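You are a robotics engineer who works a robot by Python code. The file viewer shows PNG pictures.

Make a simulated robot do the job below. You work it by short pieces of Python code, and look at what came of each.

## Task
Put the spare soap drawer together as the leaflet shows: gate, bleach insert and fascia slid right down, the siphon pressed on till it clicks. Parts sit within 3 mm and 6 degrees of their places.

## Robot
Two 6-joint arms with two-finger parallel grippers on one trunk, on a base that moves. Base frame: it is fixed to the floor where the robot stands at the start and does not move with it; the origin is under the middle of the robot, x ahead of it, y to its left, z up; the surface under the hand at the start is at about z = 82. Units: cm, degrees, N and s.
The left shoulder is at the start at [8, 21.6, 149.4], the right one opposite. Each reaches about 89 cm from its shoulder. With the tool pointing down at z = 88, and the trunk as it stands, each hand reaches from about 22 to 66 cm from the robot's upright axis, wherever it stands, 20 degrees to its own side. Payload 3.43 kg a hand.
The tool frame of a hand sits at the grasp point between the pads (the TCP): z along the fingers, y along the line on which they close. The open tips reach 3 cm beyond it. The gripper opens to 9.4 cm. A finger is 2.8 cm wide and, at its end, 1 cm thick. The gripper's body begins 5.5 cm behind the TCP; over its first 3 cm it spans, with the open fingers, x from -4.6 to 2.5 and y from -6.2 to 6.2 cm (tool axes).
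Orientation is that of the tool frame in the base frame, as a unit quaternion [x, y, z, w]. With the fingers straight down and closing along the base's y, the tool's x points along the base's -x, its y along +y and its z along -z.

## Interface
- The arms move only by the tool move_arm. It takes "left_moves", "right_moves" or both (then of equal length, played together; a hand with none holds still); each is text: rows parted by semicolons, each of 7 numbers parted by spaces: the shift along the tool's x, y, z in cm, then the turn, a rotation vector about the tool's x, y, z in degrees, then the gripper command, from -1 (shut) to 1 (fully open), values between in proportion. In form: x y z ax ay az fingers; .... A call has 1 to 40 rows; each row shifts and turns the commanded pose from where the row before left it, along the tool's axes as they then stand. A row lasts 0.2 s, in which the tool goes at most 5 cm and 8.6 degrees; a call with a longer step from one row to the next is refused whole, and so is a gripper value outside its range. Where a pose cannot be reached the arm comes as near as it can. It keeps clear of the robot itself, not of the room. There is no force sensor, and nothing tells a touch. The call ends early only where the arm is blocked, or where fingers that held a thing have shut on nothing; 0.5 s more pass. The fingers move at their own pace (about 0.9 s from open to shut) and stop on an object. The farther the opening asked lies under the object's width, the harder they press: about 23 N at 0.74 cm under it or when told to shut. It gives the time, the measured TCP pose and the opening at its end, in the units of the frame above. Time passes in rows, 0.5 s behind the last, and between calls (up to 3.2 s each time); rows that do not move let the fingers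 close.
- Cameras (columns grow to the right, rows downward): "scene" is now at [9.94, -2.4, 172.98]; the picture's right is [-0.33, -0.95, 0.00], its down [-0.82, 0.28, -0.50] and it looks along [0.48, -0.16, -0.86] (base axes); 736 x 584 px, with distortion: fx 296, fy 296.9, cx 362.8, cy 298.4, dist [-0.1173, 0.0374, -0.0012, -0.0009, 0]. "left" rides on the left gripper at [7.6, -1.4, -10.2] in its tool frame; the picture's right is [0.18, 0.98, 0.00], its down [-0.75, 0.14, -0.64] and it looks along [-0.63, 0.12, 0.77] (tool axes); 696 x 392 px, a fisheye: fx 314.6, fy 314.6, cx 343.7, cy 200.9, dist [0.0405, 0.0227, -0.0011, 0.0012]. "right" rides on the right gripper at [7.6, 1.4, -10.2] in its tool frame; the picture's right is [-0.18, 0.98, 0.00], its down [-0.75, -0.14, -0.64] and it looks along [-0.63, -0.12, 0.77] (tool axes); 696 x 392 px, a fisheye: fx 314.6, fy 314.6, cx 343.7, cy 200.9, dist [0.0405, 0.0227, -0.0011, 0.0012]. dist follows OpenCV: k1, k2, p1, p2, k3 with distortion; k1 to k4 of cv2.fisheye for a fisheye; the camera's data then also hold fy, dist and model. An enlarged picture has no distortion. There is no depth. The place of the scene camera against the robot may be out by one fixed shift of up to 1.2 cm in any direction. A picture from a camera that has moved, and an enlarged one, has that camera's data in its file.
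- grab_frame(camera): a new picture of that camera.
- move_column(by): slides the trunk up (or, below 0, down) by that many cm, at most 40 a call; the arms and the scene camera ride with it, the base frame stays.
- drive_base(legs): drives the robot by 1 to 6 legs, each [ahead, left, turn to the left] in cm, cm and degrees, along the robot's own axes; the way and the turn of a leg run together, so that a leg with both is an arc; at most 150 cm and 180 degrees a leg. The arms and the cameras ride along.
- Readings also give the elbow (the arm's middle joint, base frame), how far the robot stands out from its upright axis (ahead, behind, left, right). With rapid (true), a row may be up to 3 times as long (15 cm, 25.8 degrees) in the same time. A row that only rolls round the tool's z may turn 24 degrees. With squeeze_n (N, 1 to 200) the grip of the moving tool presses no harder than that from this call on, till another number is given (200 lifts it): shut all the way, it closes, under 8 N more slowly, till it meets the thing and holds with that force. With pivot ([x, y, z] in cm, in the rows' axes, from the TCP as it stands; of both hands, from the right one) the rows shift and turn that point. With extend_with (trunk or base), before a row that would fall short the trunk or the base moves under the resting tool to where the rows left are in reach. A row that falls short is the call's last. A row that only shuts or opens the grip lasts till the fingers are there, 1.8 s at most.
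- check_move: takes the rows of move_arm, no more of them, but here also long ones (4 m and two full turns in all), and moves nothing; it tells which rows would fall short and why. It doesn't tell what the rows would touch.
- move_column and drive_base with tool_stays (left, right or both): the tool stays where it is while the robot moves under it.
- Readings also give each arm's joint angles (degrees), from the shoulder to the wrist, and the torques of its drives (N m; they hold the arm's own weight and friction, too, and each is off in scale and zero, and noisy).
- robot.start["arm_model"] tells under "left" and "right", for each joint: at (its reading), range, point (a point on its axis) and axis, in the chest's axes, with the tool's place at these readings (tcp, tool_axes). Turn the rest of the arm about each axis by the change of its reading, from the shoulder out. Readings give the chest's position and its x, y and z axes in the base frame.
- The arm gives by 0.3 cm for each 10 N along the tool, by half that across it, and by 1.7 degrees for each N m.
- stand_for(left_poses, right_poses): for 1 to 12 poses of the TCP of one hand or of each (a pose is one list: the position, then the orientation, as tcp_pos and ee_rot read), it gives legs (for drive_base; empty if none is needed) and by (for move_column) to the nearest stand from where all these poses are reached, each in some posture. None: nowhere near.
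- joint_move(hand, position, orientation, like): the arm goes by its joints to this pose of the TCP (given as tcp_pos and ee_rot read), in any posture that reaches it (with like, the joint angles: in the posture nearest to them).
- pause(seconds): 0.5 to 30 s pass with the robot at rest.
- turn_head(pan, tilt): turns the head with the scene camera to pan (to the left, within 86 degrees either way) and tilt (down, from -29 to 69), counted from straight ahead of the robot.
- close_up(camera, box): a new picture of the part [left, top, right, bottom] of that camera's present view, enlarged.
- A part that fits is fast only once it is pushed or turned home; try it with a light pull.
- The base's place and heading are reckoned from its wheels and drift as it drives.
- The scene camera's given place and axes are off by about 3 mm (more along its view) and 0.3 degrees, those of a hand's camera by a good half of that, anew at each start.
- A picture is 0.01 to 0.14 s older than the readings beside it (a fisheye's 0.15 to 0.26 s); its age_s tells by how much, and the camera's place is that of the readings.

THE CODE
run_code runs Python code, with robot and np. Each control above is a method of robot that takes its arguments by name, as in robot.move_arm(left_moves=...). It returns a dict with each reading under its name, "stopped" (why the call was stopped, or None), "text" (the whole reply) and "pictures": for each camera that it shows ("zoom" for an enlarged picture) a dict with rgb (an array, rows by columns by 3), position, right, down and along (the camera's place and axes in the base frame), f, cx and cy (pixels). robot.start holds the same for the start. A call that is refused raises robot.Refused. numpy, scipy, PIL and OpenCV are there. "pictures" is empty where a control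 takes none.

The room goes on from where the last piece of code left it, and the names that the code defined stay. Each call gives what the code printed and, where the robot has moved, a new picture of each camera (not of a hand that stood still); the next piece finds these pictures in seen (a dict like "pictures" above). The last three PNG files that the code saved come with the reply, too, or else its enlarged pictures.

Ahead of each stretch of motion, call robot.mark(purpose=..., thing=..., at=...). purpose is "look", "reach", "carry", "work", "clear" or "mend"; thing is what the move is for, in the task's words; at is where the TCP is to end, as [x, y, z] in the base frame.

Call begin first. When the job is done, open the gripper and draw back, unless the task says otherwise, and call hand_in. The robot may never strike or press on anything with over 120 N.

Request:
begin()

```text
The code runs in /workdir/runs/start0.
time: 0.0
left_tcp_pos: [55.8, -2.8, 105.02]
left_ee_rot: [0.001, 1.0, 0.0, 0.0]
left_grip_width: 9.4
left_joint angles: [-27.0, 31.5, 0.0, 74.4, 0.0, -105.9, 27.0]
left_joint torques: [-0.93, 18.09, 0.65, 6.6, 0.06, -0.23, -0.13]
left_elbow: [27.75, 11.49, 120.27]
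right_tcp_pos: [42.29, -49.65, 105.17]
right_ee_rot: [0.0, 1.0, 0.0, -0.001]
right_grip_width: 9.41
right_joint angles: [39.2, 16.5, 0.0, 98.1, 0.0, -114.6, -39.2]
right_joint torques: [-0.44, 10.88, 0.06, 6.05, -0.12, -0.03, 0.04]
right_elbow: [18.92, -30.32, 115.74]
trunk travel left (down, up): [-82.6, 1.4]
robot x, y, heading: [0.22, 0.12, 0.0]
stands out: [60.9, 33.2, 30.9, 55.8]
chest position: [-0.04, -0.02, 149.43]
chest axes: [[1.0, 0.0, -0.0002], [0.0, 1.0, 0.0001], [0.0002, -0.0001, 1.0]]
head pan, tilt: [-19.0, 59.7]
at 0 s; pictures: scene, right, left
```

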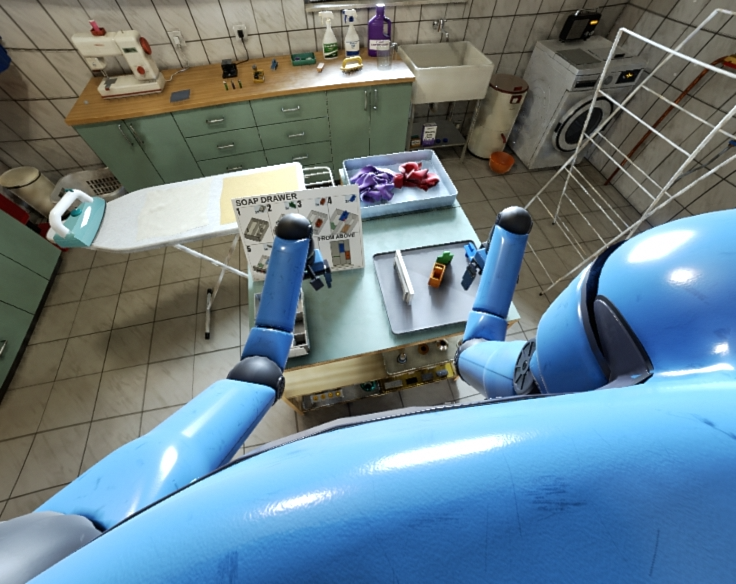

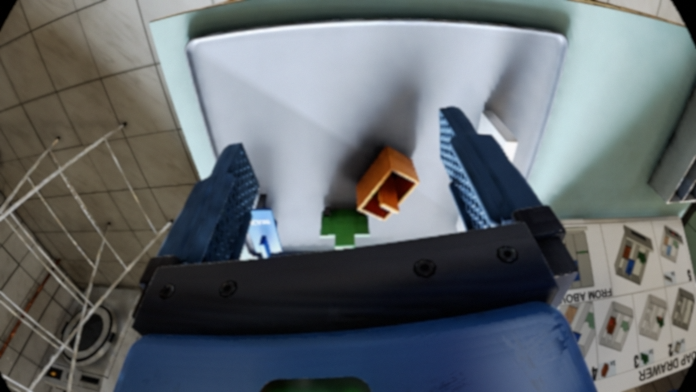

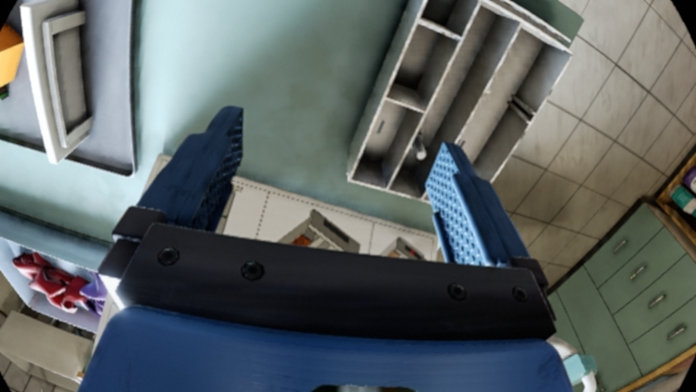

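```python
from PIL import Image
import cv2
def sv(p,n): Image.fromarray(p['rgb'] if isinstance(p,dict) else p).save(n)
print(robot.start.keys())
print(robot.start['arm_model'])
r=robot.close_up(camera='scene',box=[225,175,375,295]); z1=r['pictures']['zoom']; sv(z1,'a.png'); print(r['text'], z1['rgb'].shape)
r=robot.close_up(camera='scene',box=[365,225,505,345]); z2=r['pictures']['zoom']; sv(z2,'b.png')
r=robot.close_up(camera='right',box=[536,200,696,392]); z3=r['pictures']['zoom']; sv(z3,'c.png')
print({k:v for k,v in z3.items() if k!='rgb'})
print({k:v for k,v in robot.start['pictures']['left'].items() if k!='rgb'})
```

```text
dict_keys(['stopped', 'text', 'time', 'left_tcp_pos', 'left_ee_rot', 'left_grip_width', 'left_joint angles', 'left_joint torques', 'left_elbow', 'right_tcp_pos', 'right_ee_rot', 'right_grip_width', 'right_joint angles', 'right_joint torques', 'right_elbow', 'trunk travel left (down, up)', 'robot x, y, heading', 'stands out', 'chest position', 'chest axes', 'head pan, tilt', 'pictures', 'arm_model'])
{'left': {'at': [-27.02, 31.48, 0.0, 74.39, 0.0, -105.87, 27.03], 'range': [[-107.0, 107.0], [-66.0, 124.0], [0.0, 0.0], [2.0, 147.0], [-164.0, 164.0], [-115.0, 115.0], [-172.0, 172.0]], 'point': [[7.96, 21.58, 10.21], [7.97, 21.58, 0.02], [13.03, 19.0, -9.25], [27.65, 11.54, -28.95], [37.25, 6.64, -29.73], [55.76, -2.79, -23.82], [55.76, -2.79, -30.82]], 'axis': [[-0.0002, 0.0001, 1.0], [-0.4543, -0.8908, 0.0], [0.0, 0.0, 0.0], [-0.4543, -0.8908, 0.0], [-0.8568, 0.437, -0.2737], [-0.4543, -0.8908, 0.0], [-0.0002, 0.0001, 1.0]], 'slides': [False, False, False, False, False, False, False], 'tcp': [55.76, -2.79, -44.32], 'tool_axes': [[-1.0, -0.0002, -0.0002], [-0.0002, 1.0, -0.0001], [0.0002, -0.0001, -1.0]]}, 'right': {'at': [39.24, 16.47, 0.0, 98.14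, 0.0, -114.61, -39.24], 'range': [[-107.0, 107.0], [-66.0, 124.0], [0.0, 0.0], [2.0, 147.0], [-164.0, 164.0], [-115.0, 115.0], [-172.0, 172.0]], 'point': [[7.96, -21.54, 10.21], [7.97, -21.55, 0.03], [10.36, -23.5, -10.4], [18.68, -30.3, -33.68], [27.03, -37.12, -32.81], [42.23, -49.53, -23.81], [42.23, -49.54, -30.81]], 'axis': [[0.0002, -0.0001, -1.0], [-0.6326, -0.7745, -0.0001], [0.0, 0.0, 0.0], [-0.6326, -0.7745, -0.0001], [0.704, -0.5751, 0.4168], [-0.6327, -0.7744, 0.0], [0.0003, -0.0002, -1.0]], 'slides': [False, False, False, False, False, False, False], 'tcp': [42.24, -49.54, -44.31], 'tool_axes': [[-1.0, 0.0001, -0.0003], [0.0001, 1.0, -0.0002], [0.0003, -0.0002, -1.0]]}}
4.67 times; it has an f, cx and cy of its own (582, 736, 3)
{'position': array([ 34.68, -48.23, 115.37]), 'right': array([ 0.1833,  0.9831, -0.0013]), 'down': array([ 0.7545, -0.1398,  0.6413]), 'along': array([ 0.6302, -0.1184, -0.7673]), 'f': 323.9, 'cx': 1.3, 'cy': 1.3, 'age_s': 0.16}
{'position': array([ 48.39,  -4.15, 115.22]), 'right': array([-0.1858,  0.9826,  0.0013]), 'down': array([0.7541, 0.1418, 0.6414]), 'along': array([ 0.63  ,  0.1201, -0.7673]), 'f': 314.6, 'cx': 343.7, 'cy': 200.9, 'fy': 314.6, 'dist': array([ 0.0405,  0.0227, -0.0011,  0.0012]), 'model': 'fisheye', 'age_s': 0.188}
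at 0 s; pictures: a.png, b.png, c.png
```

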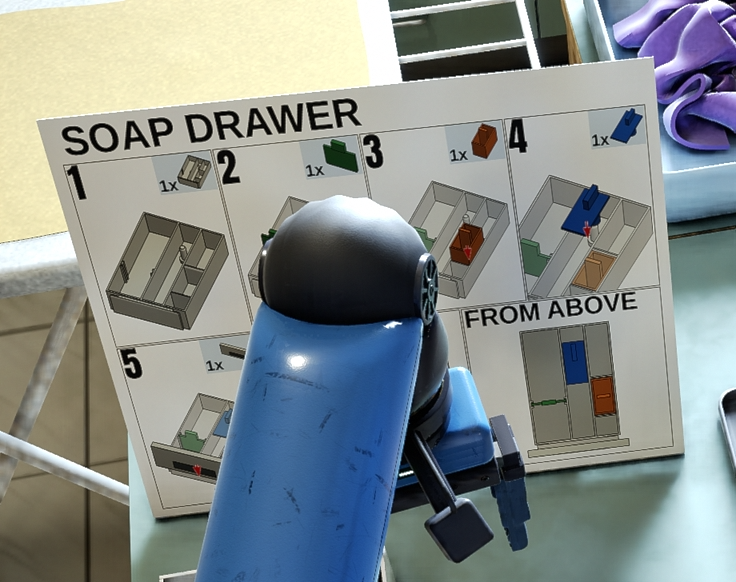

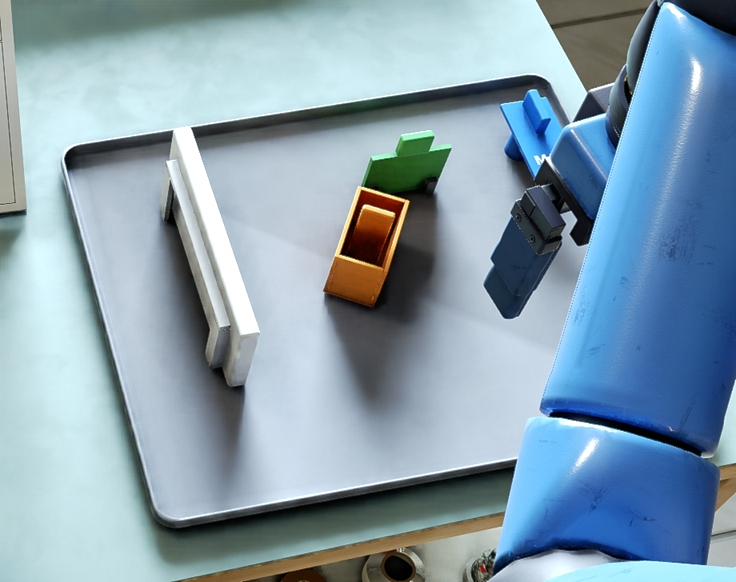

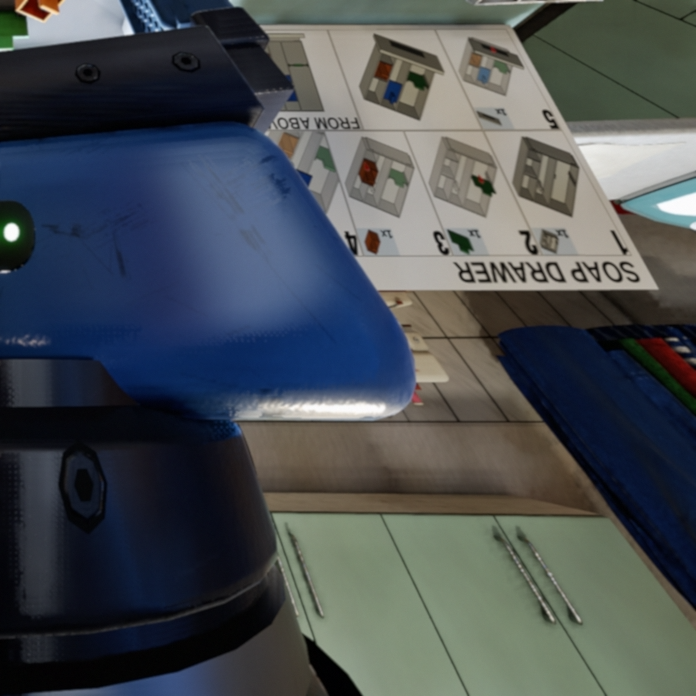

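```python
def cu(cam,box,n=None):
    r=robot.close_up(camera=cam,box=box); z=r['pictures']['zoom']
    if n: sv(z,n)
    return z
za=cu('scene',[312,225,368,275],'a.png')
zb=cu('scene',[300,185,365,243],'b.png')
zc=cu('left',[335,0,595,215],'c.png')
```

```text
at 0 s; pictures: a.png, b.png, c.png
```

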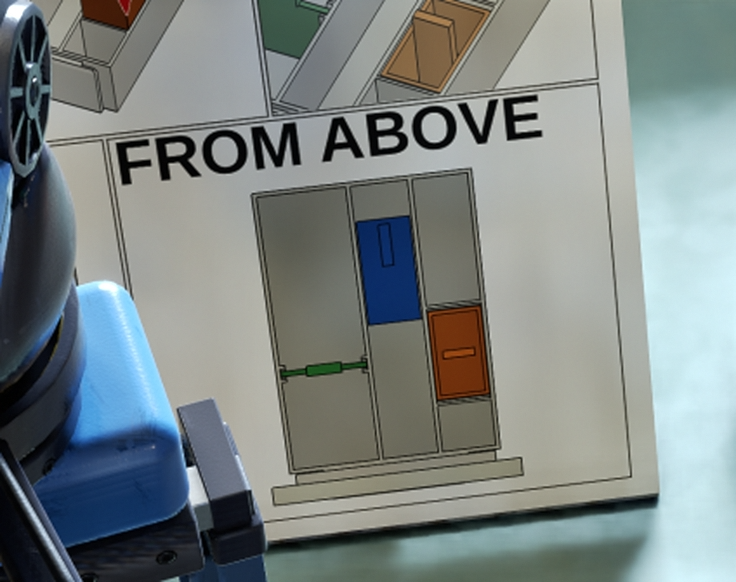

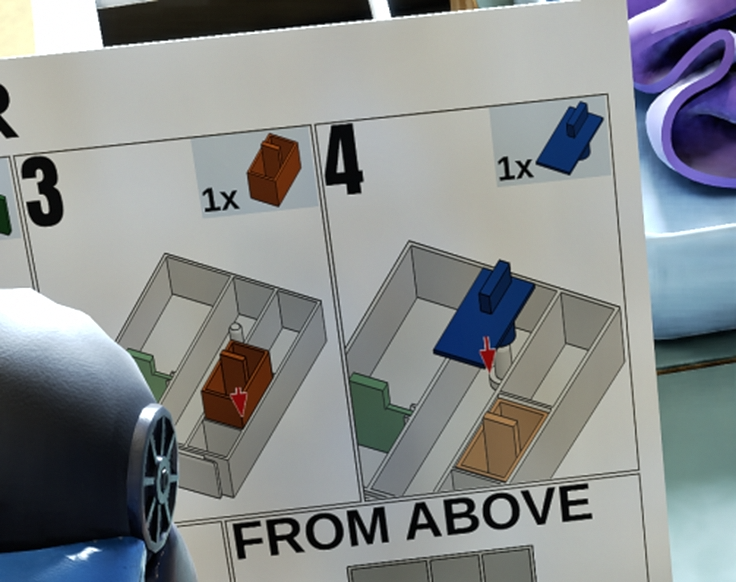

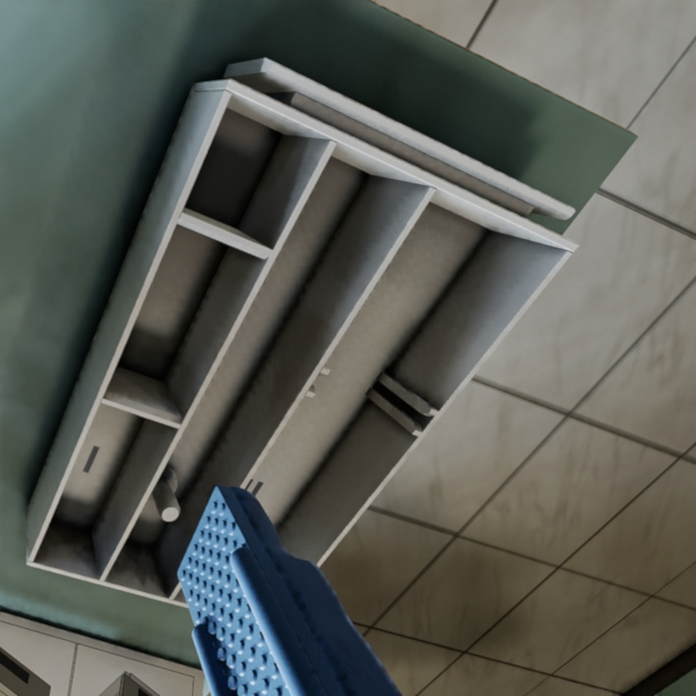

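```python
zd=cu('scene',[240,232,290,285],'a.png')
ze=cu('left',[0,0,150,190],'b.png')
zf=cu('right',[235,120,435,270],'c.png')
```

```text
at 0 s; pictures: a.png, b.png, c.png
```

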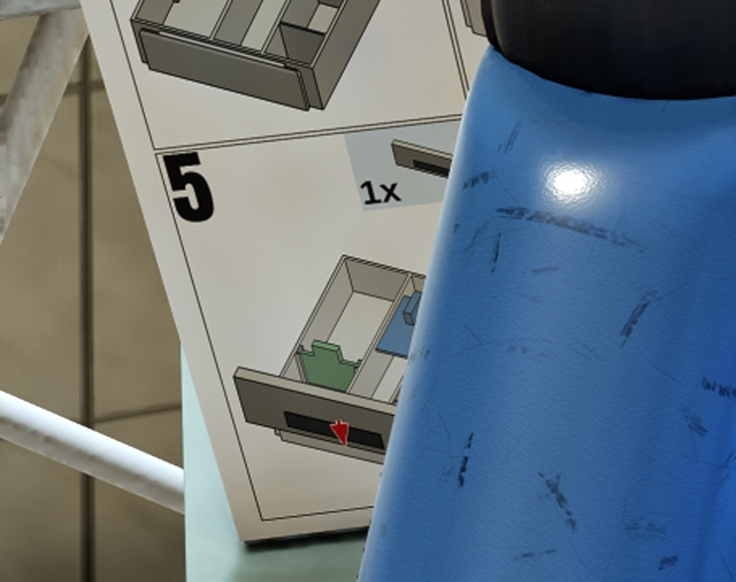

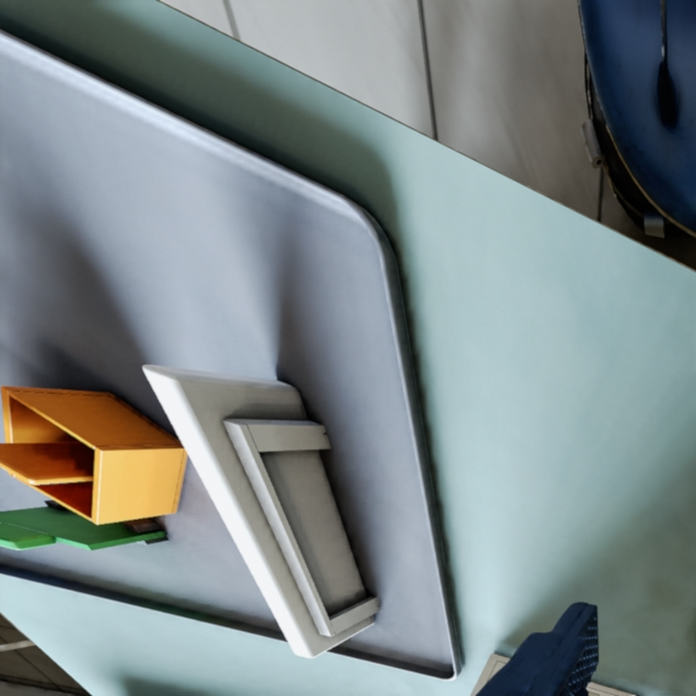

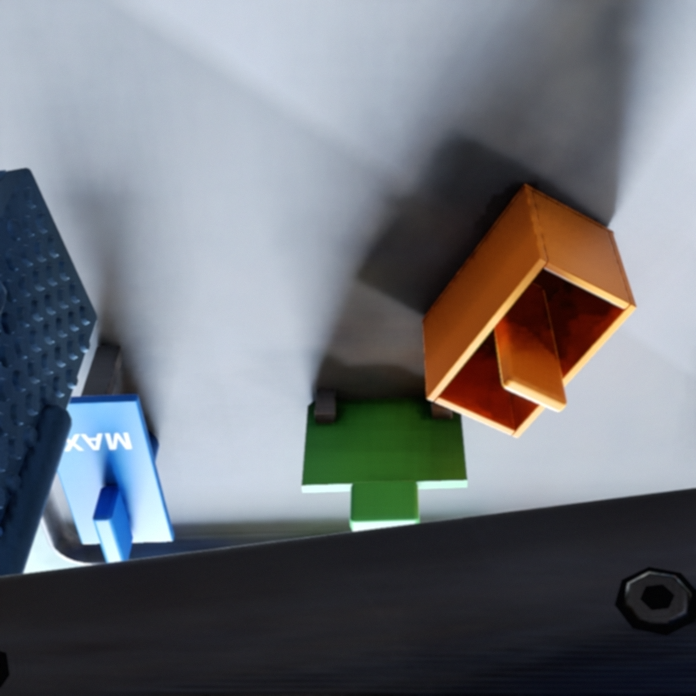

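```python
zg=cu('right',[610,215,696,300]); sv(zg['rgb'][::-1,::-1].copy(),'a.png')
zh=cu('scene',[245,280,335,370],'b.png')
zi=cu('scene',[380,240,460,312],'c.png')
```

```text
at 0 s; pictures: a.png, b.png, c.png
```

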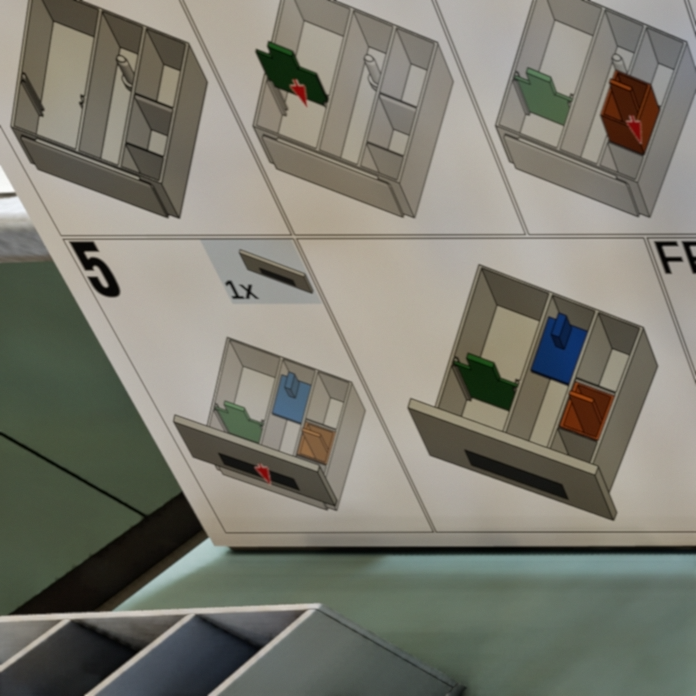

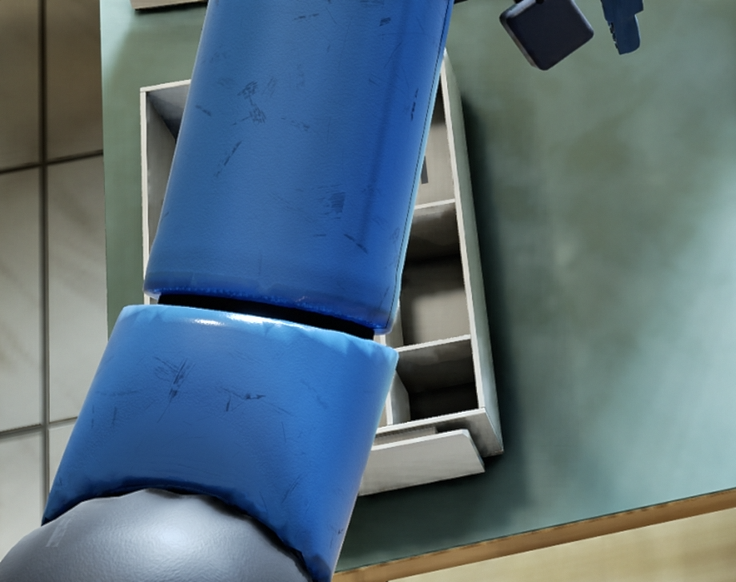

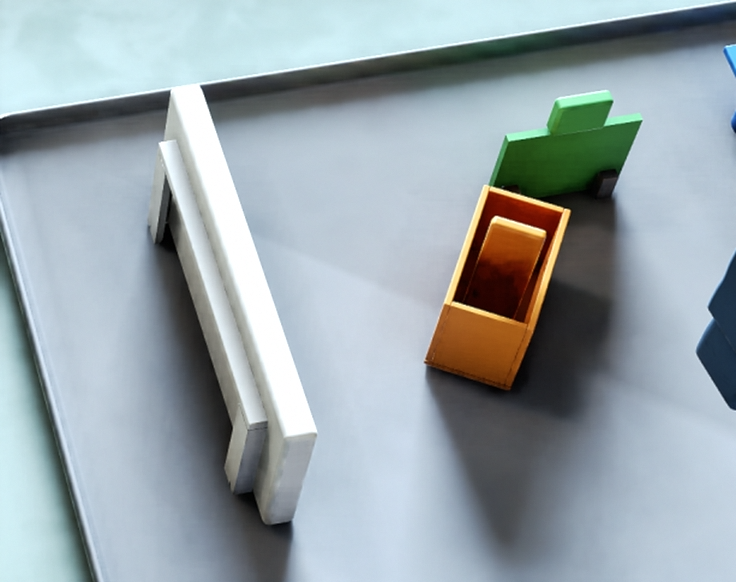

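```python
from scipy.spatial.transform import Rotation as Rot
from scipy.optimize import least_squares
np.set_printoptions(precision=2,suppress=True,linewidth=150)
def Rc(p): return np.array([p['right'],p['down'],p['along']]).T
def ray(p,u,v):
    f=p['f']; fy=p.get('fy',f)
    if 'dist' in p and p.get('dist') is not None:
        K=np.array([[f,0,p['cx']],[0,fy,p['cy']],[0,0,1.]])
        pt=np.array([[[u,v]]],float)
        if p.get('model')=='fisheye': n=cv2.fisheye.undistortPoints(pt,K,np.array(p['dist'],float))[0,0]
        else: n=cv2.undistortPoints(pt,K,np.array(p['dist'],float))[0,0]
    else: n=[(u-p['cx'])/f,(v-p['cy'])/fy]
    d=Rc(p)@np.array([n[0],n[1],1.]); return np.array(p['position'],float),d/np.linalg.norm(d)
def proj(p,P):
    P=np.atleast_2d(np.array(P,float)); q=(P-p['position'])@Rc(p)
    f=p['f']; fy=p.get('fy',f)
    if 'dist' in p and p.get('dist') is not None:
        K=np.array([[f,0,p['cx']],[0,fy,p['cy']],[0,0,1.]])
        if p.get('model')=='fisheye': return cv2.fisheye.projectPoints(q[None],np.zeros(3),np.zeros(3),K,np.array(p['dist'],float))[0][0]
        return cv2.projectPoints(q,np.zeros(3),np.zeros(3),K,np.array(p['dist'],float))[0][:,0]
    return np.c_[p['cx']+f*q[:,0]/q[:,2],p['cy']+fy*q[:,1]/q[:,2]]
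def onz(p,u,v,z):
    o,d=ray(p,u,v); return o+d*(z-o[2])/d[2]
def tri(*obs):
    A=np.zeros((3,3));b=np.zeros(3);rs=[]
    for p,u,v in obs:
        o,d=ray(p,u,v);M=np.eye(3)-np.outer(d,d);A+=M;b+=M@o;rs.append((o,M))
    X=np.linalg.solve(A,b); return X,np.array([np.linalg.norm(M@(X-o)) for o,M in rs])
for z in (zi,zf,ze,zc,zh): print({k:v for k,v in z.items() if k!='rgb'})
print('insert')
print(tri((zi,486,185),(zf,516,437)),tri((zi,571,209),(zf,428,401)),tri((zi,527,324),(zf,546,261)),tri((zi,446,302),(zf,635,306)),sep='\n')
print(tri((zi,425,364),(zf,612,231)),tri((zi,511,390),(zf,526,184)),sep='\n')
for X in [tri((zi,486,185),(zf,516,437))[0],tri((zi,527,324),(zf,546,261))[0],tri((zi,446,302),(zf,635,306))[0]]: print(proj(ze,X))
print('fascia')
print(tri((zi,285,436),(ze,180,375)),tri((zi,317,433),(ze,143,365)),tri((zi,171,88),(ze,313,657)),sep='\n')
print('drawer')
print(tri((zh,485,412),(zc,226,80)),tri((zh,504,453),(zc,194,84)),tri((zh,446,52),(zc,27,565)),sep='\n')
```

```text
{'position': array([  9.94,  -2.4 , 172.98]), 'right': array([-0.33, -0.95,  0.  ]), 'down': array([-0.82,  0.28, -0.5 ]), 'along': array([ 0.48, -0.16, -0.86]), 'f': 2360.4, 'cx': -95.4, 'cy': 472.1, 'age_s': 0.021}
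{'position': array([ 34.68, -48.23, 115.37]), 'right': array([ 0.18,  0.98, -0.  ]), 'down': array([ 0.75, -0.14,  0.64]), 'along': array([ 0.63, -0.12, -0.77]), 'f': 1041.3, 'cx': 380.0, 'cy': 369.0, 'age_s': 0.16}
{'position': array([ 48.39,  -4.15, 115.22]), 'right': array([-0.19,  0.98,  0.  ]), 'down': array([0.75, 0.14, 0.64]), 'along': array([ 0.63,  0.12, -0.77]), 'f': 330.5, 'cx': 708.7, 'cy': 708.7, 'age_s': 0.188}
{'position': array([ 48.39,  -4.15, 115.22]), 'right': array([-0.19,  0.98,  0.  ]), 'down': array([0.75, 0.14, 0.64]), 'along': array([ 0.63,  0.12, -0.77]), 'f': 598.3, 'cx': 18.6, 'cy': 602.2, 'age_s': 0.188}
{'position': array([  9.94,  -2.4 , 172.98]), 'right': array([-0.33, -0.95,  0.  ]), 'down': array([-0.82,  0.28, -0.5 ]), 'along': array([ 0.48, -0.16, -0.86]), 'f': 1875.8, 'cx': 838.5, 'cy': 117.7, 'age_s': 0.021}
insert
(array([ 62.72, -48.35,  86.92]), array([0.37, 0.37]))
(array([ 60.22, -51.34,  87.01]), array([0.36, 0.36]))
(array([ 54.92, -46.55,  87.22]), array([0.53, 0.53]))
(array([ 57.22, -43.74,  87.2 ]), array([0.45, 0.45]))
(array([ 57.1 , -43.69,  82.55]), array([0.37, 0.37]))
(array([ 54.4 , -46.64,  82.82]), array([0.39, 0.39]))
[[109.22 531.88]]
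[[ 17.09 401.72]]
[[107.34 457.85]]
fascia
(array([ 51.79, -33.22,  89.86]), array([0.53, 0.53]))
(array([ 51.59, -34.57,  89.98]), array([0.39, 0.39]))
(array([ 70.49, -36.08,  89.67]), array([0.4, 0.4]))
drawer
(array([46.57,  2.72, 88.6 ]), array([0.11, 0.11]))
(array([46.51,  2.76, 83.22]), array([0., 0.]))
(array([67.04, -0.06, 89.01]), array([0.17, 0.17]))
at 0 s; pictures: none, as the robot has not moved
```

```python
S0=robot.start['pictures']
print('table edge', onz(zh,335,570,82),onz(zh,735,488,82), onz(ze,165,0,82), onz(ze,695,268,82), onz(zc,637,135,82), onz(zc,372,0,82))
print('base', [onz(ze,585,130,z) for z in (15,25,35)],[onz(ze,640,225,z) for z in (15,25,35)])
print('gate', tri((zi,506,137),(zf,467,482)),tri((zi,643,120),(zf,302,486)),tri((zi,555,108),(zf,419,519)),tri((zi,613,99),(zf,350,521)),sep='\n')
zj=cu('scene',[440,230,495,275],'a.png')
zk=cu('right',[235,185,300,265],'b.png')
print('leaflet',onz(z1,157,520,82),onz(z1,685,455,82))
print(tri((z1,38,121),(z3,655,289)),tri((z1,157,519),(z3,510,26)))
for uv in [(226,80),(578,247),(27,565),(425,422),(318,382),(170,514)]: print(uv,onz(zc,*uv,88.2))
zl=cu('scene',[250,330,480,450],'c.png')
```

```text
table edge [43.83 12.15 82.  ] [41.43 -7.72 82.  ] [ 37.84 -32.04  82.  ] [40.86 -6.4  82.  ] [44.43 22.73 82.  ] [42.77  8.97 82.  ]
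base [array([ 15.48, -30.44,  15.  ]), array([ 18.77, -27.81,  25.  ]), array([ 22.05, -25.19,  35.  ])] [array([ 22.84, -21.28,  15.  ]), array([ 25.39, -19.57,  25.  ]), array([ 27.94, -17.86,  35.  ])]
gate
(array([ 65.09, -50.55,  86.66]), array([0.38, 0.38]))
(array([ 64.06, -57.06,  86.61]), array([0.31, 0.31]))
(array([ 64.85, -52.48,  88.4 ]), array([0.3, 0.3]))
(array([ 64.39, -55.13,  88.49]), array([0.32, 0.32]))
leaflet [80.16 16.52 82.  ] [ 72.58 -24.89  82.  ]
(array([ 94.63,  13.98, 108.37]), array([0.27, 0.27])) (array([79.51, 16.43, 82.55]), array([0.26, 0.26]))
(226, 80) [46.5   2.71 88.2 ]
(578, 247) [48.59 18.34 88.2 ]
(27, 565) [67.82  0.04 88.2 ]
(425, 422) [56.18 16.82 88.2 ]
(318, 382) [55.38 10.93 88.2 ]
(170, 514) [63.19  6.76 88.2 ]
at 0 s; pictures: a.png, b.png, c.png
```

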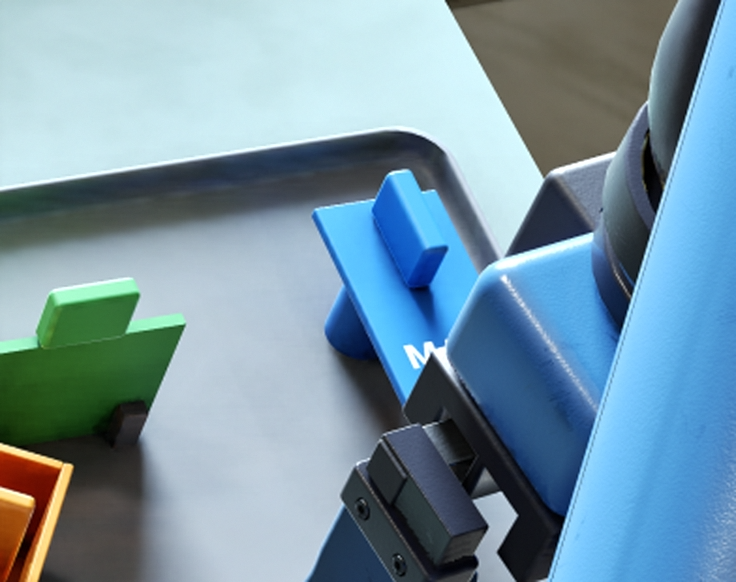

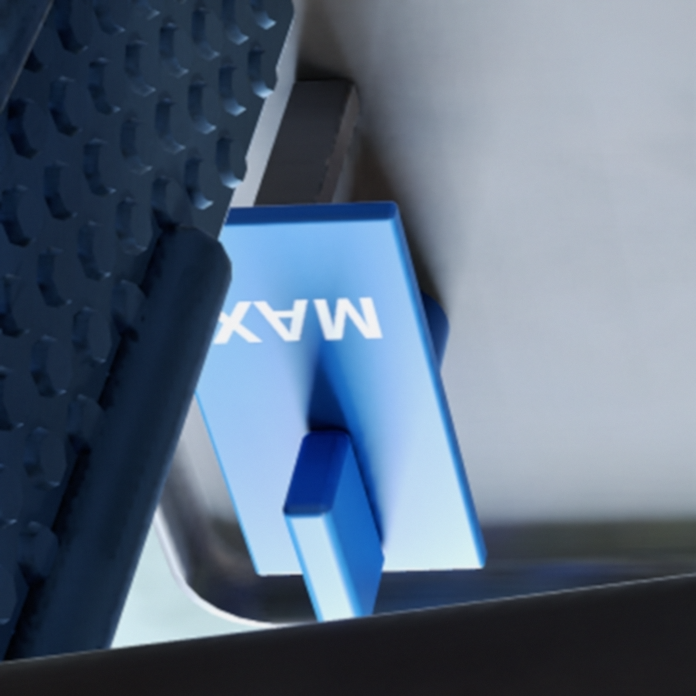

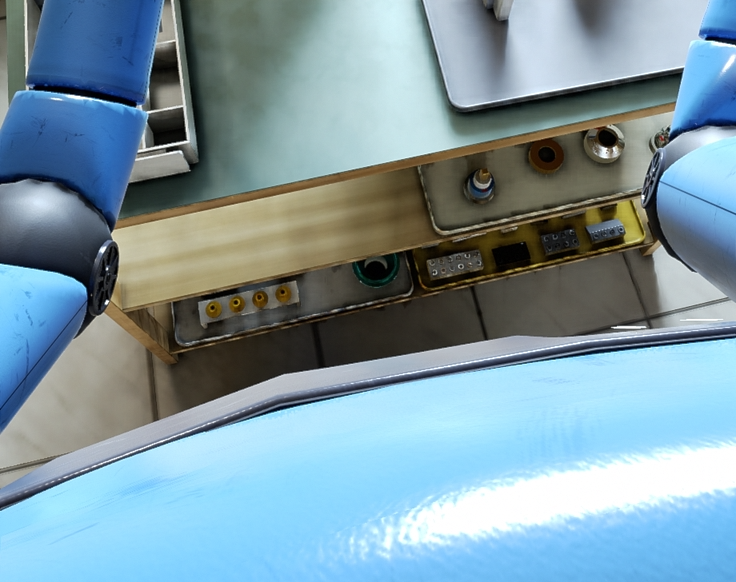

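```python
print('siphon', tri((zj,423,250),(zk,330,513)),tri((zj,448,246),(zk,285,513)),tri((zj,314,209),(zk,478,569)),tri((zj,437,190),(zk,257,576)),sep='\n')
def Rdown(yaw):  # yaw 0: tool x -> -x, y -> +y
    return Rot.from_euler('z',yaw,degrees=True)*Rot.from_quat([0,1,0,0])
def pose(p,yaw): return list(map(float,p))+list(map(float,Rdown(yaw).as_quat()))
P=[pose((64.6,-53.8,89),81),pose((58.7,-47.5,102),50),pose((63,-66.5,89),-10),pose((61.2,-35.3,101),-9),pose((55.8,13.9,89),83),pose((54.5,3.9,101),83),pose((63.2,6.8,88.5),-7),pose((45.5,10.7,101),83)]
print(robot.stand_for(right_poses=P))
zm=cu('left',[60,0,300,60],'a.png')
zn=cu('right',[440,0,696,100],'b.png')
```

```text
siphon
(array([ 64.5 , -65.25,  86.48]), array([0.2, 0.2]))
(array([ 64.39, -66.01,  86.47]), array([0.23, 0.23]))
(array([ 68.06, -64.09,  84.86]), array([0.19, 0.19]))
(array([ 67.54, -68.08,  84.81]), array([0.2, 0.2]))
{'stopped': None, 'text': 'legs: None\nby: None', 'legs': None, 'by': None, 'pictures': {}}
at 0 s; pictures: scene, a.png, b.png
```

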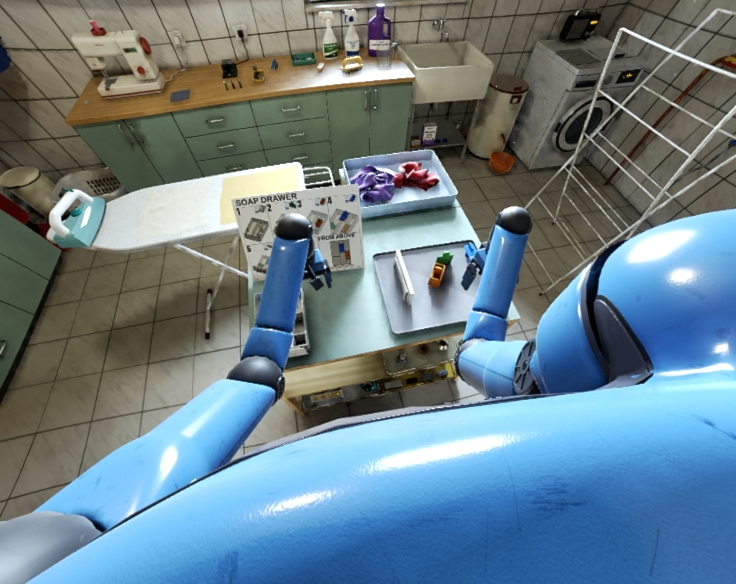

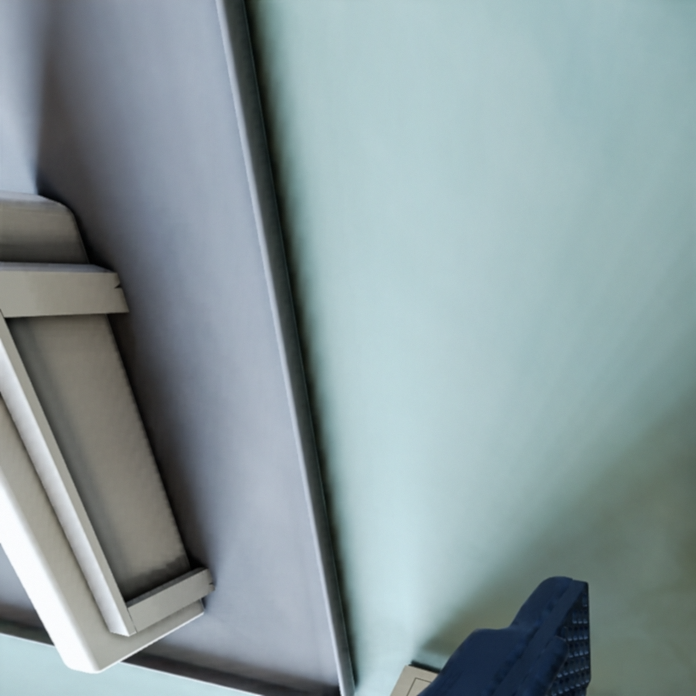

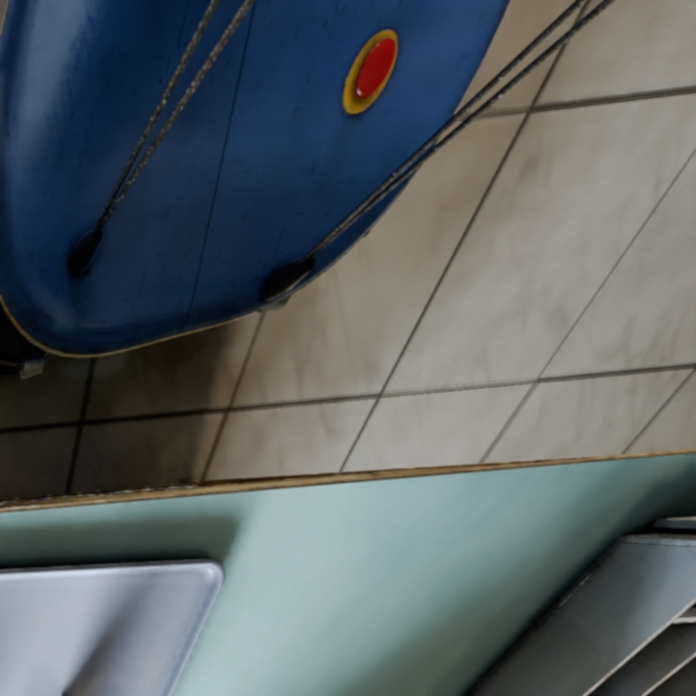

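```python
o,d=ray(zn,185,332); X=o+d*(0.1-o[1])/d[1]; print('front centre',X)
for uv in [(0,297),(20,330),(50,352),(100,354),(260,312),(25,378),(42,372)]: print(uv,onz(zn,*uv,X[2]))
for uv in [(578,0),(585,100),(605,165),(640,205),(690,238),(585,150),(650,235)]: print('ze',uv,onz(ze,*uv,X[2]))
print('edge',onz(zn,0,512,82),onz(zn,695,455,82))
print('leg',tri((zl,178,362),(zl,178,362)) if 0 else onz(zl,172,364,0),onz(zl,650,255,0))
AM=robot.start['arm_model']
def fk(side,q,chest=np.array([0,0,149.4]),Rch=np.eye(3),allpts=False):
    m=AM[side]; R=np.eye(3); t=np.zeros(3); pts=[]
    for i in range(7):
        p=np.array(m['point'][i]); a=np.array(m['axis'][i]); pts.append(chest+Rch@(R@p+t))
        if np.linalg.norm(a)<.5: continue
        Ri=Rot.from_rotvec(a/np.linalg.norm(a)*np.radians(q[i]-m['at'][i])).as_matrix()
        t=t+R@(p-Ri@p); R=R@Ri
    P=chest+Rch@(R@np.array(m['tcp'])+t); RR=Rch@R@np.array(m['tool_axes']).T
    return (P,RR,np.array(pts)) if allpts else (P,RR)
L1,L2=36.43,31.96
def planar(sh,H,p):
    r=np.hypot(p[0]-sh[0],p[1]-sh[1]); dz=p[2]+20.5-H; D=np.hypot(r,dz)
    if D>L1+L2: return r,D,None,None
    e=np.degrees(np.arccos((D*D-L1*L1-L2*L2)/(2*L1*L2)))
    a=np.degrees(np.arctan2(r,-dz))-np.degrees(np.arctan2(L2*np.sin(np.radians(e)),L1+L2*np.cos(np.radians(e))))
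    return r,D,e+12.48,a+e+6.63
pts={'Gp':(64.6,-53.8,89),'Ip':(58.7,-47.5,89.5),'Iup':(58.7,-47.5,100),'Sp':(65.7,-65.8,87.3),'Fup':(61.2,-35.3,98),'Gd':(55.8,13.9,89),'Idup':(54.5,3.9,100),'Sd':(63.2,6.8,88),'Fdup':(45.5,10.7,99)}
for (bx,by,h,H) in [(2.3,-14.3,30,144),(6,-13,15,142),(8,-9,0,138),(9,-6,-7,136),(5,-15,20,142)]:
    sh=np.array([bx,by])+Rot.from_euler('z',h,degrees=True).apply([7.97,-21.55,0])[:2]
    print(bx,by,h,H,sh)
    for k,p in pts.items(): print('  ',k,[None if v is None else round(v,1) for v in planar(sh,H,p)])
```

```text
front centre [24.26  0.1  25.7 ]
(0, 297) [ 16.03 -26.83  25.7 ]
(20, 330) [ 19.6  -23.87  25.7 ]
(50, 352) [ 22.58 -19.3   25.7 ]
(100, 354) [ 24.17 -11.85  25.7 ]
(260, 312) [24.29 10.16 25.7 ]
(25, 378) [ 24.56 -22.85  25.7 ]
(42, 372) [ 24.41 -20.31  25.7 ]
ze (578, 0) [ 10.23 -28.06  25.7 ]
ze (585, 100) [ 16.73 -27.52  25.7 ]
ze (605, 165) [ 21.27 -24.85  25.7 ]
ze (640, 205) [ 23.73 -19.55  25.7 ]
ze (690, 238) [ 25.3  -11.47  25.7 ]
ze (585, 150) [ 20.59 -27.71  25.7 ]
ze (650, 235) [ 26.22 -17.82  25.7 ]
edge [ 36.81 -40.07  82.  ] [41.99  2.98 82.  ]
leg [44.89 21.29  0.  ] [ 34.32 -69.25   0.  ]
2.3 -14.3 30 144 [ 19.98 -28.98]
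   Gp [np.float64(51.1), np.float64(61.6), np.float64(64.0), np.float64(90.2)]
   Ip [np.float64(42.9), np.float64(54.8), np.float64(86.3), np.float64(98.0)]
   Iup [np.float64(42.9), np.float64(48.9), np.float64(101.3), np.float64(116.0)]
   Sp [np.float64(58.7), np.float64(69.0), None, None]
   Fup [np.float64(41.7), np.float64(48.9), np.float64(101.5), np.float64(113.4)]
   Gd [np.float64(55.9), np.float64(65.7), np.float64(45.0), np.float64(82.3)]
   Idup [np.float64(47.7), np.float64(53.2), np.float64(90.7), np.float64(112.5)]
   Sd [np.float64(56.1), np.float64(66.4), np.float64(40.3), np.float64(79.1)]
   Fdup [np.float64(47.2), np.float64(53.2), np.float64(90.6), np.float64(111.3)]
6 -13 15 142 [ 19.28 -31.75]
   Gp [np.float64(50.4), np.float64(60.0), np.float64(70.1), np.float64(94.7)]
   Ip [np.float64(42.5), np.float64(53.2), np.float64(90.6), np.float64(101.7)]
   Iup [np.float64(42.5), np.float64(47.6), np.float64(104.6), np.float64(119.7)]
   Sp [np.float64(57.6), np.float64(67.0), np.float64(36.0), np.float64(78.4)]
   Fup [np.float64(42.1), np.float64(48.2), np.float64(103.1), np.float64(116.5)]
   Gd [np.float64(58.5), np.float64(66.9), np.float64(36.6), np.float64(80.4)]
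   Idup [np.float64(50.1), np.float64(54.5), np.float64(86.9), np.float64(113.5)]
   Sd [np.float64(58.4), np.float64(67.4), np.float64(32.4), np.float64(77.4)]
   Fdup [np.float64(49.9), np.float64(54.7), np.float64(86.3), np.float64(112.1)]
8 -9 0 138 [ 15.97 -30.55]
   Gp [np.float64(53.9), np.float64(61.0), np.float64(66.5), np.float64(97.7)]
   Ip [np.float64(46.0), np.float64(53.8), np.float64(88.9), np.float64(106.4)]
   Iup [np.float64(46.0), np.float64(49.2), np.float64(100.7), np.float64(123.5)]
   Sp [np.float64(61.0), np.float64(68.0), np.float64(24.3), np.float64(76.6)]
   Fup [np.float64(45.5), np.float64(49.5), np.float64(100.0), np.float64(120.8)]
   Gd [np.float64(59.7), np.float64(66.1), np.float64(42.0), np.float64(86.9)]
   Idup [np.float64(51.7), np.float64(54.6), np.float64(86.8), np.float64(117.9)]
   Sd [np.float64(60.2), np.float64(67.1), np.float64(35.2), np.float64(82.7)]
   Fdup [np.float64(50.7), np.float64(54.0), np.float64(88.4), np.float64(117.5)]
9 -6 -7 136 [ 14.28 -28.36]
   Gp [np.float64(56.4), np.float64(62.3), np.float64(61.3), np.float64(97.6)]
   Ip [np.float64(48.4), np.float64(54.9), np.float64(85.8), np.float64(107.8)]
   Iup [np.float64(48.4), np.float64(50.8), np.float64(96.8), np.float64(124.4)]
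   Sp [np.float64(63.6), np.float64(69.6), None, None]
   Fup [np.float64(47.4), np.float64(50.6), np.float64(97.4), np.float64(122.2)]
   Gd [np.float64(59.2), np.float64(64.9), np.float64(49.3), np.float64(92.2)]
   Idup [np.float64(51.6), np.float64(53.8), np.float64(88.8), np.float64(121.0)]
   Sd [np.float64(60.2), np.float64(66.2), np.float64(41.5), np.float64(87.6)]
   Fdup [np.float64(50.0), np.float64(52.7), np.float64(92.0), np.float64(121.2)]
5 -15 20 142 [ 19.86 -32.52]
   Gp [np.float64(49.5), np.float64(59.3), np.float64(72.5), np.float64(95.6)]
   Ip [np.float64(41.6), np.float64(52.5), np.float64(92.4), np.float64(102.2)]
   Iup [np.float64(41.6), np.float64(46.9), np.float64(106.3), np.float64(120.2)]
   Sp [np.float64(56.6), np.float64(66.2), np.float64(41.8), np.float64(81.2)]
   Fup [np.float64(41.4), np.float64(47.6), np.float64(104.4), np.float64(116.9)]
   Gd [np.float64(58.7), np.float64(67.1), np.float64(34.8), np.float64(79.5)]
   Idup [np.float64(50.3), np.float64(54.7), np.float64(86.5), np.float64(113.3)]
   Sd [np.float64(58.5), np.float64(67.4), np.float64(31.7), np.float64(77.1)]
   Fdup [np.float64(50.3), np.float64(55.1), np.float64(85.4), np.float64(111.7)]
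at 0 s; pictures: none, as the robot has not moved
```

```python
st=robot.start
def rowto(p0,R0,p1,R1,g):
    d=R0.inv().apply(np.array(p1)-np.array(p0)); rv=(R0.inv()*R1).as_rotvec(degrees=True)
    return ' '.join('%.4f'%v for v in list(d)+list(rv)+[g])
p0=np.array(st['right_tcp_pos']);R0=Rot.from_quat(st['right_ee_rot'])
for r,z in [(54,90),(55.5,90),(57,90),(59,90),(44,108),(44,112)]:
    p1=np.array([8+r*np.cos(-.6),-21.6+r*np.sin(-.6),z])
    print(r,z,planar((8,-21.6),149.4,p1),robot.check_move(right_moves=rowto(p0,R0,p1,Rdown(0),1))['text'])
print(robot.stand_for(right_poses=[pose((64.6,-53.8,89),81),pose((55.8,13.9,89),83),pose((65.7,-65.8,87.3),-7),pose((63.2,6.8,88),-7)]))
```

```text
54 90 (np.float64(54.0), np.float64(66.55231025291309), np.float64(39.1628063425019), np.float64(75.09158081837823)) every row is in reach
55.5 90 (np.float64(55.5), np.float64(67.77506916263532), np.float64(27.891527415610767), np.float64(69.81581296681168)) every row is in reach
57 90 (np.float64(57.0), np.float64(69.0087675589124), None, None) right hand would fall short: row 1 (row 1: the arm is stretched; short by 0.8 cm and 0.0 degrees; the last pose is in reach with the trunk moved by -15.0 cm; with extend_with the robot looks for a place from which the rows are in reach)
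59 90 (np.float64(59.0), np.float64(70.66972477659723), None, None) right hand would fall short: row 1 (row 1: the arm is stretched; short by 2.5 cm and 0.0 degrees; the last pose is in reach with the trunk moved by -5.0 cm; with extend_with the robot looks for a place from which the rows are in reach)
44 108 (np.float64(44.0), np.float64(48.71149761606596), np.float64(101.88396546845672), np.float64(119.6252298386613)) right hand would fall short: row 1 (row 1: joint 5 at its end (1 is at the shoulder); short by 3.7 cm and 0.0 degrees; no clear posture reaches the last pose from here; it does with the base 0.0 cm ahead and 10.0 to the left; it does with the tool turned by [-15.0, 0.0, 0.0] degrees about the base axes; with extend_with the robot looks for a place from which the rows are in reach)
44 112 (np.float64(44.0), np.float64(47.13395803452114), np.float64(105.60583107577249), np.float64(126.13028884652061)) right hand would fall short: row 1 (row 1: joint 5 at its end (1 is at the shoulder); short by 7.3 cm and 0.0 degrees; no clear posture reaches the last pose from here; it does with the base 0.0 cm ahead and 20.0 to the left; it does with the tool turned by [0.0, -15.0, 0.0] degrees about the base axes; with extend_with the robot looks for a place from which the rows are in reach)
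{'stopped': None, 'text': 'legs: None\nby: None', 'legs': None, 'by': None, 'pictures': {}}
at 0 s; pictures: scene
```

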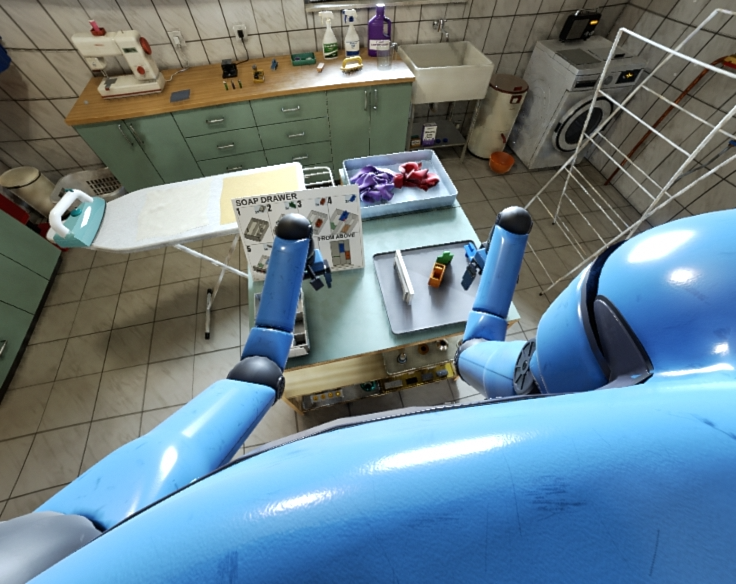

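```python
pl=np.array(st['left_tcp_pos']);Rl=Rot.from_quat(st['left_ee_rot'])
for az,r,z in [(-30,45,99),(-38,47,99),(-38,47,90),(-45,47,90),(-55,47,90)]:
    a=np.radians(az);p1=np.array([8+r*np.cos(a),21.6+r*np.sin(a),z])
    print(az,r,z,robot.check_move(left_moves=rowto(pl,Rl,p1,Rdown(0),1))['text'])
for PP in ([pose((64.6,-53.8,89),81),pose((55.8,13.9,89),83)],[pose((64.6,-53.8,89),-99),pose((55.8,13.9,89),-97)],[pose((65.7,-65.8,87.3),-7),pose((63.2,6.8,88),-7)]):
    print(robot.stand_for(right_poses=PP)['text'])
d1=cu('left',[460,70,545,140],'a.png')
d2=cu('left',[345,110,445,200],'b.png')
d3=cu('left',[470,0,590,70],'c.png')
```

```text
-30 45 99 every row is in reach
-38 47 99 every row is in reach
-38 47 90 every row is in reach
-45 47 90 every row is in reach
-55 47 90 every row is in reach
legs: [[7.5, 0.0, 0.0], [0.0, 0.0, 30.0]]
by: -10.0
legs: [[7.5, 0.0, 0.0], [0.0, 0.0, 30.0]]
by: -10.0
legs: [[0.0, -22.5, 0.0], [0.0, 0.0, 60.0]]
by: -20.0
at 0 s; pictures: scene, a.png, b.png, c.png
```

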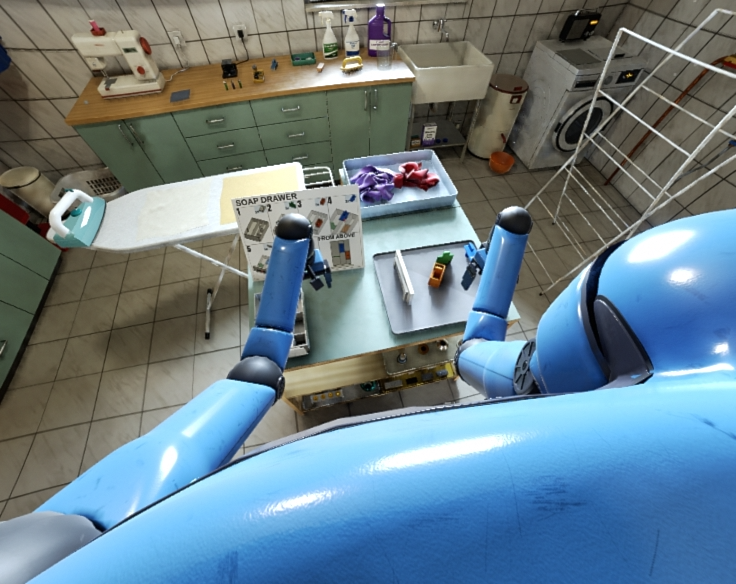

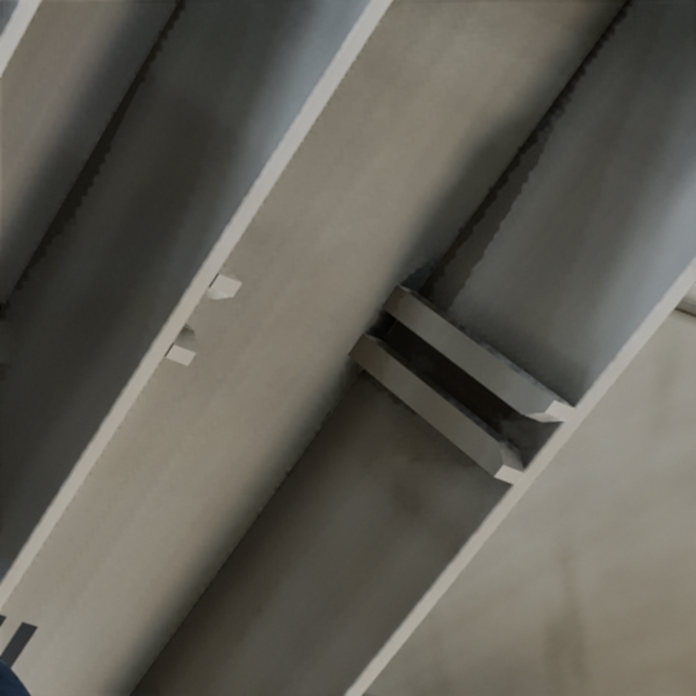

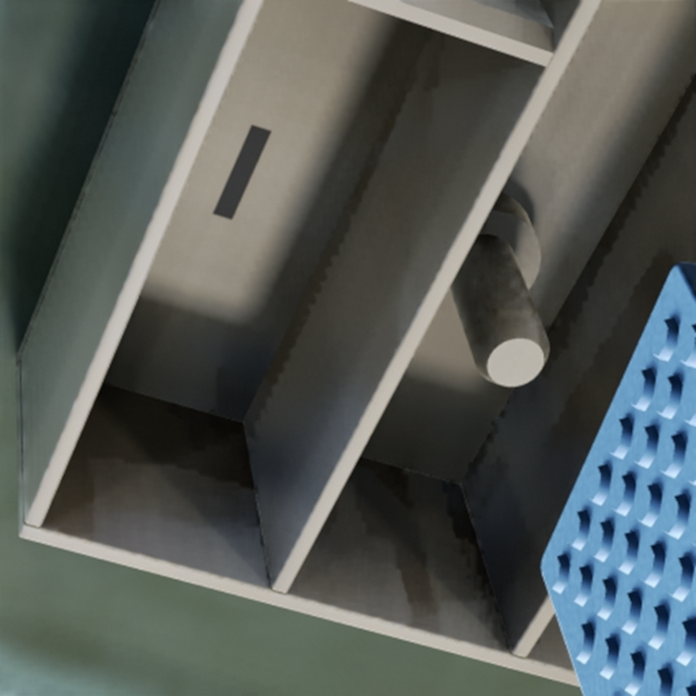

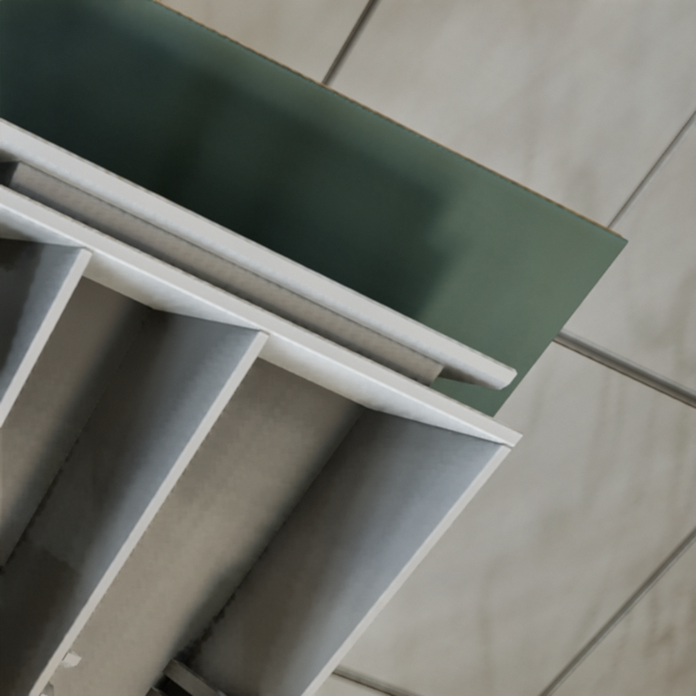

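```python
A={}
A['s_gate']=cu('scene',[425,245,462,274]); A['s_ins']=cu('scene',[418,260,456,290]); A['s_fas1']=cu('scene',[382,245,420,275]); A['s_fas2']=cu('scene',[390,279,428,309]); A['s_sip']=cu('scene',[455,237,485,261])
A['r_gate']=cu('right',[313,195,377,259]); A['r_ins']=cu('right',[345,140,430,225]); A['r_fas']=cu('right',[465,95,540,170])
A['l_fas']=cu('left',[10,0,110,170],'a.png'); A['l_fas1']=cu('left',[40,105,100,170]); A['l_dr1']=cu('left',[385,0,490,110])
A['s_lg']=cu('scene',[300,255,345,292],'b.png'); A['s_rg']=cu('scene',[452,255,497,292])
A['s_dr']=cu('scene',[280,328,320,360])
zo=cu('right',[0,0,696,392],'c.png')
print(onz(S0['scene'],540,292,0),onz(S0['scene'],525,320,0))
```

```text
[  69.02 -156.78    0.  ] [  53.97 -132.88   -0.  ]
at 0 s; pictures: a.png, b.png, c.png
```

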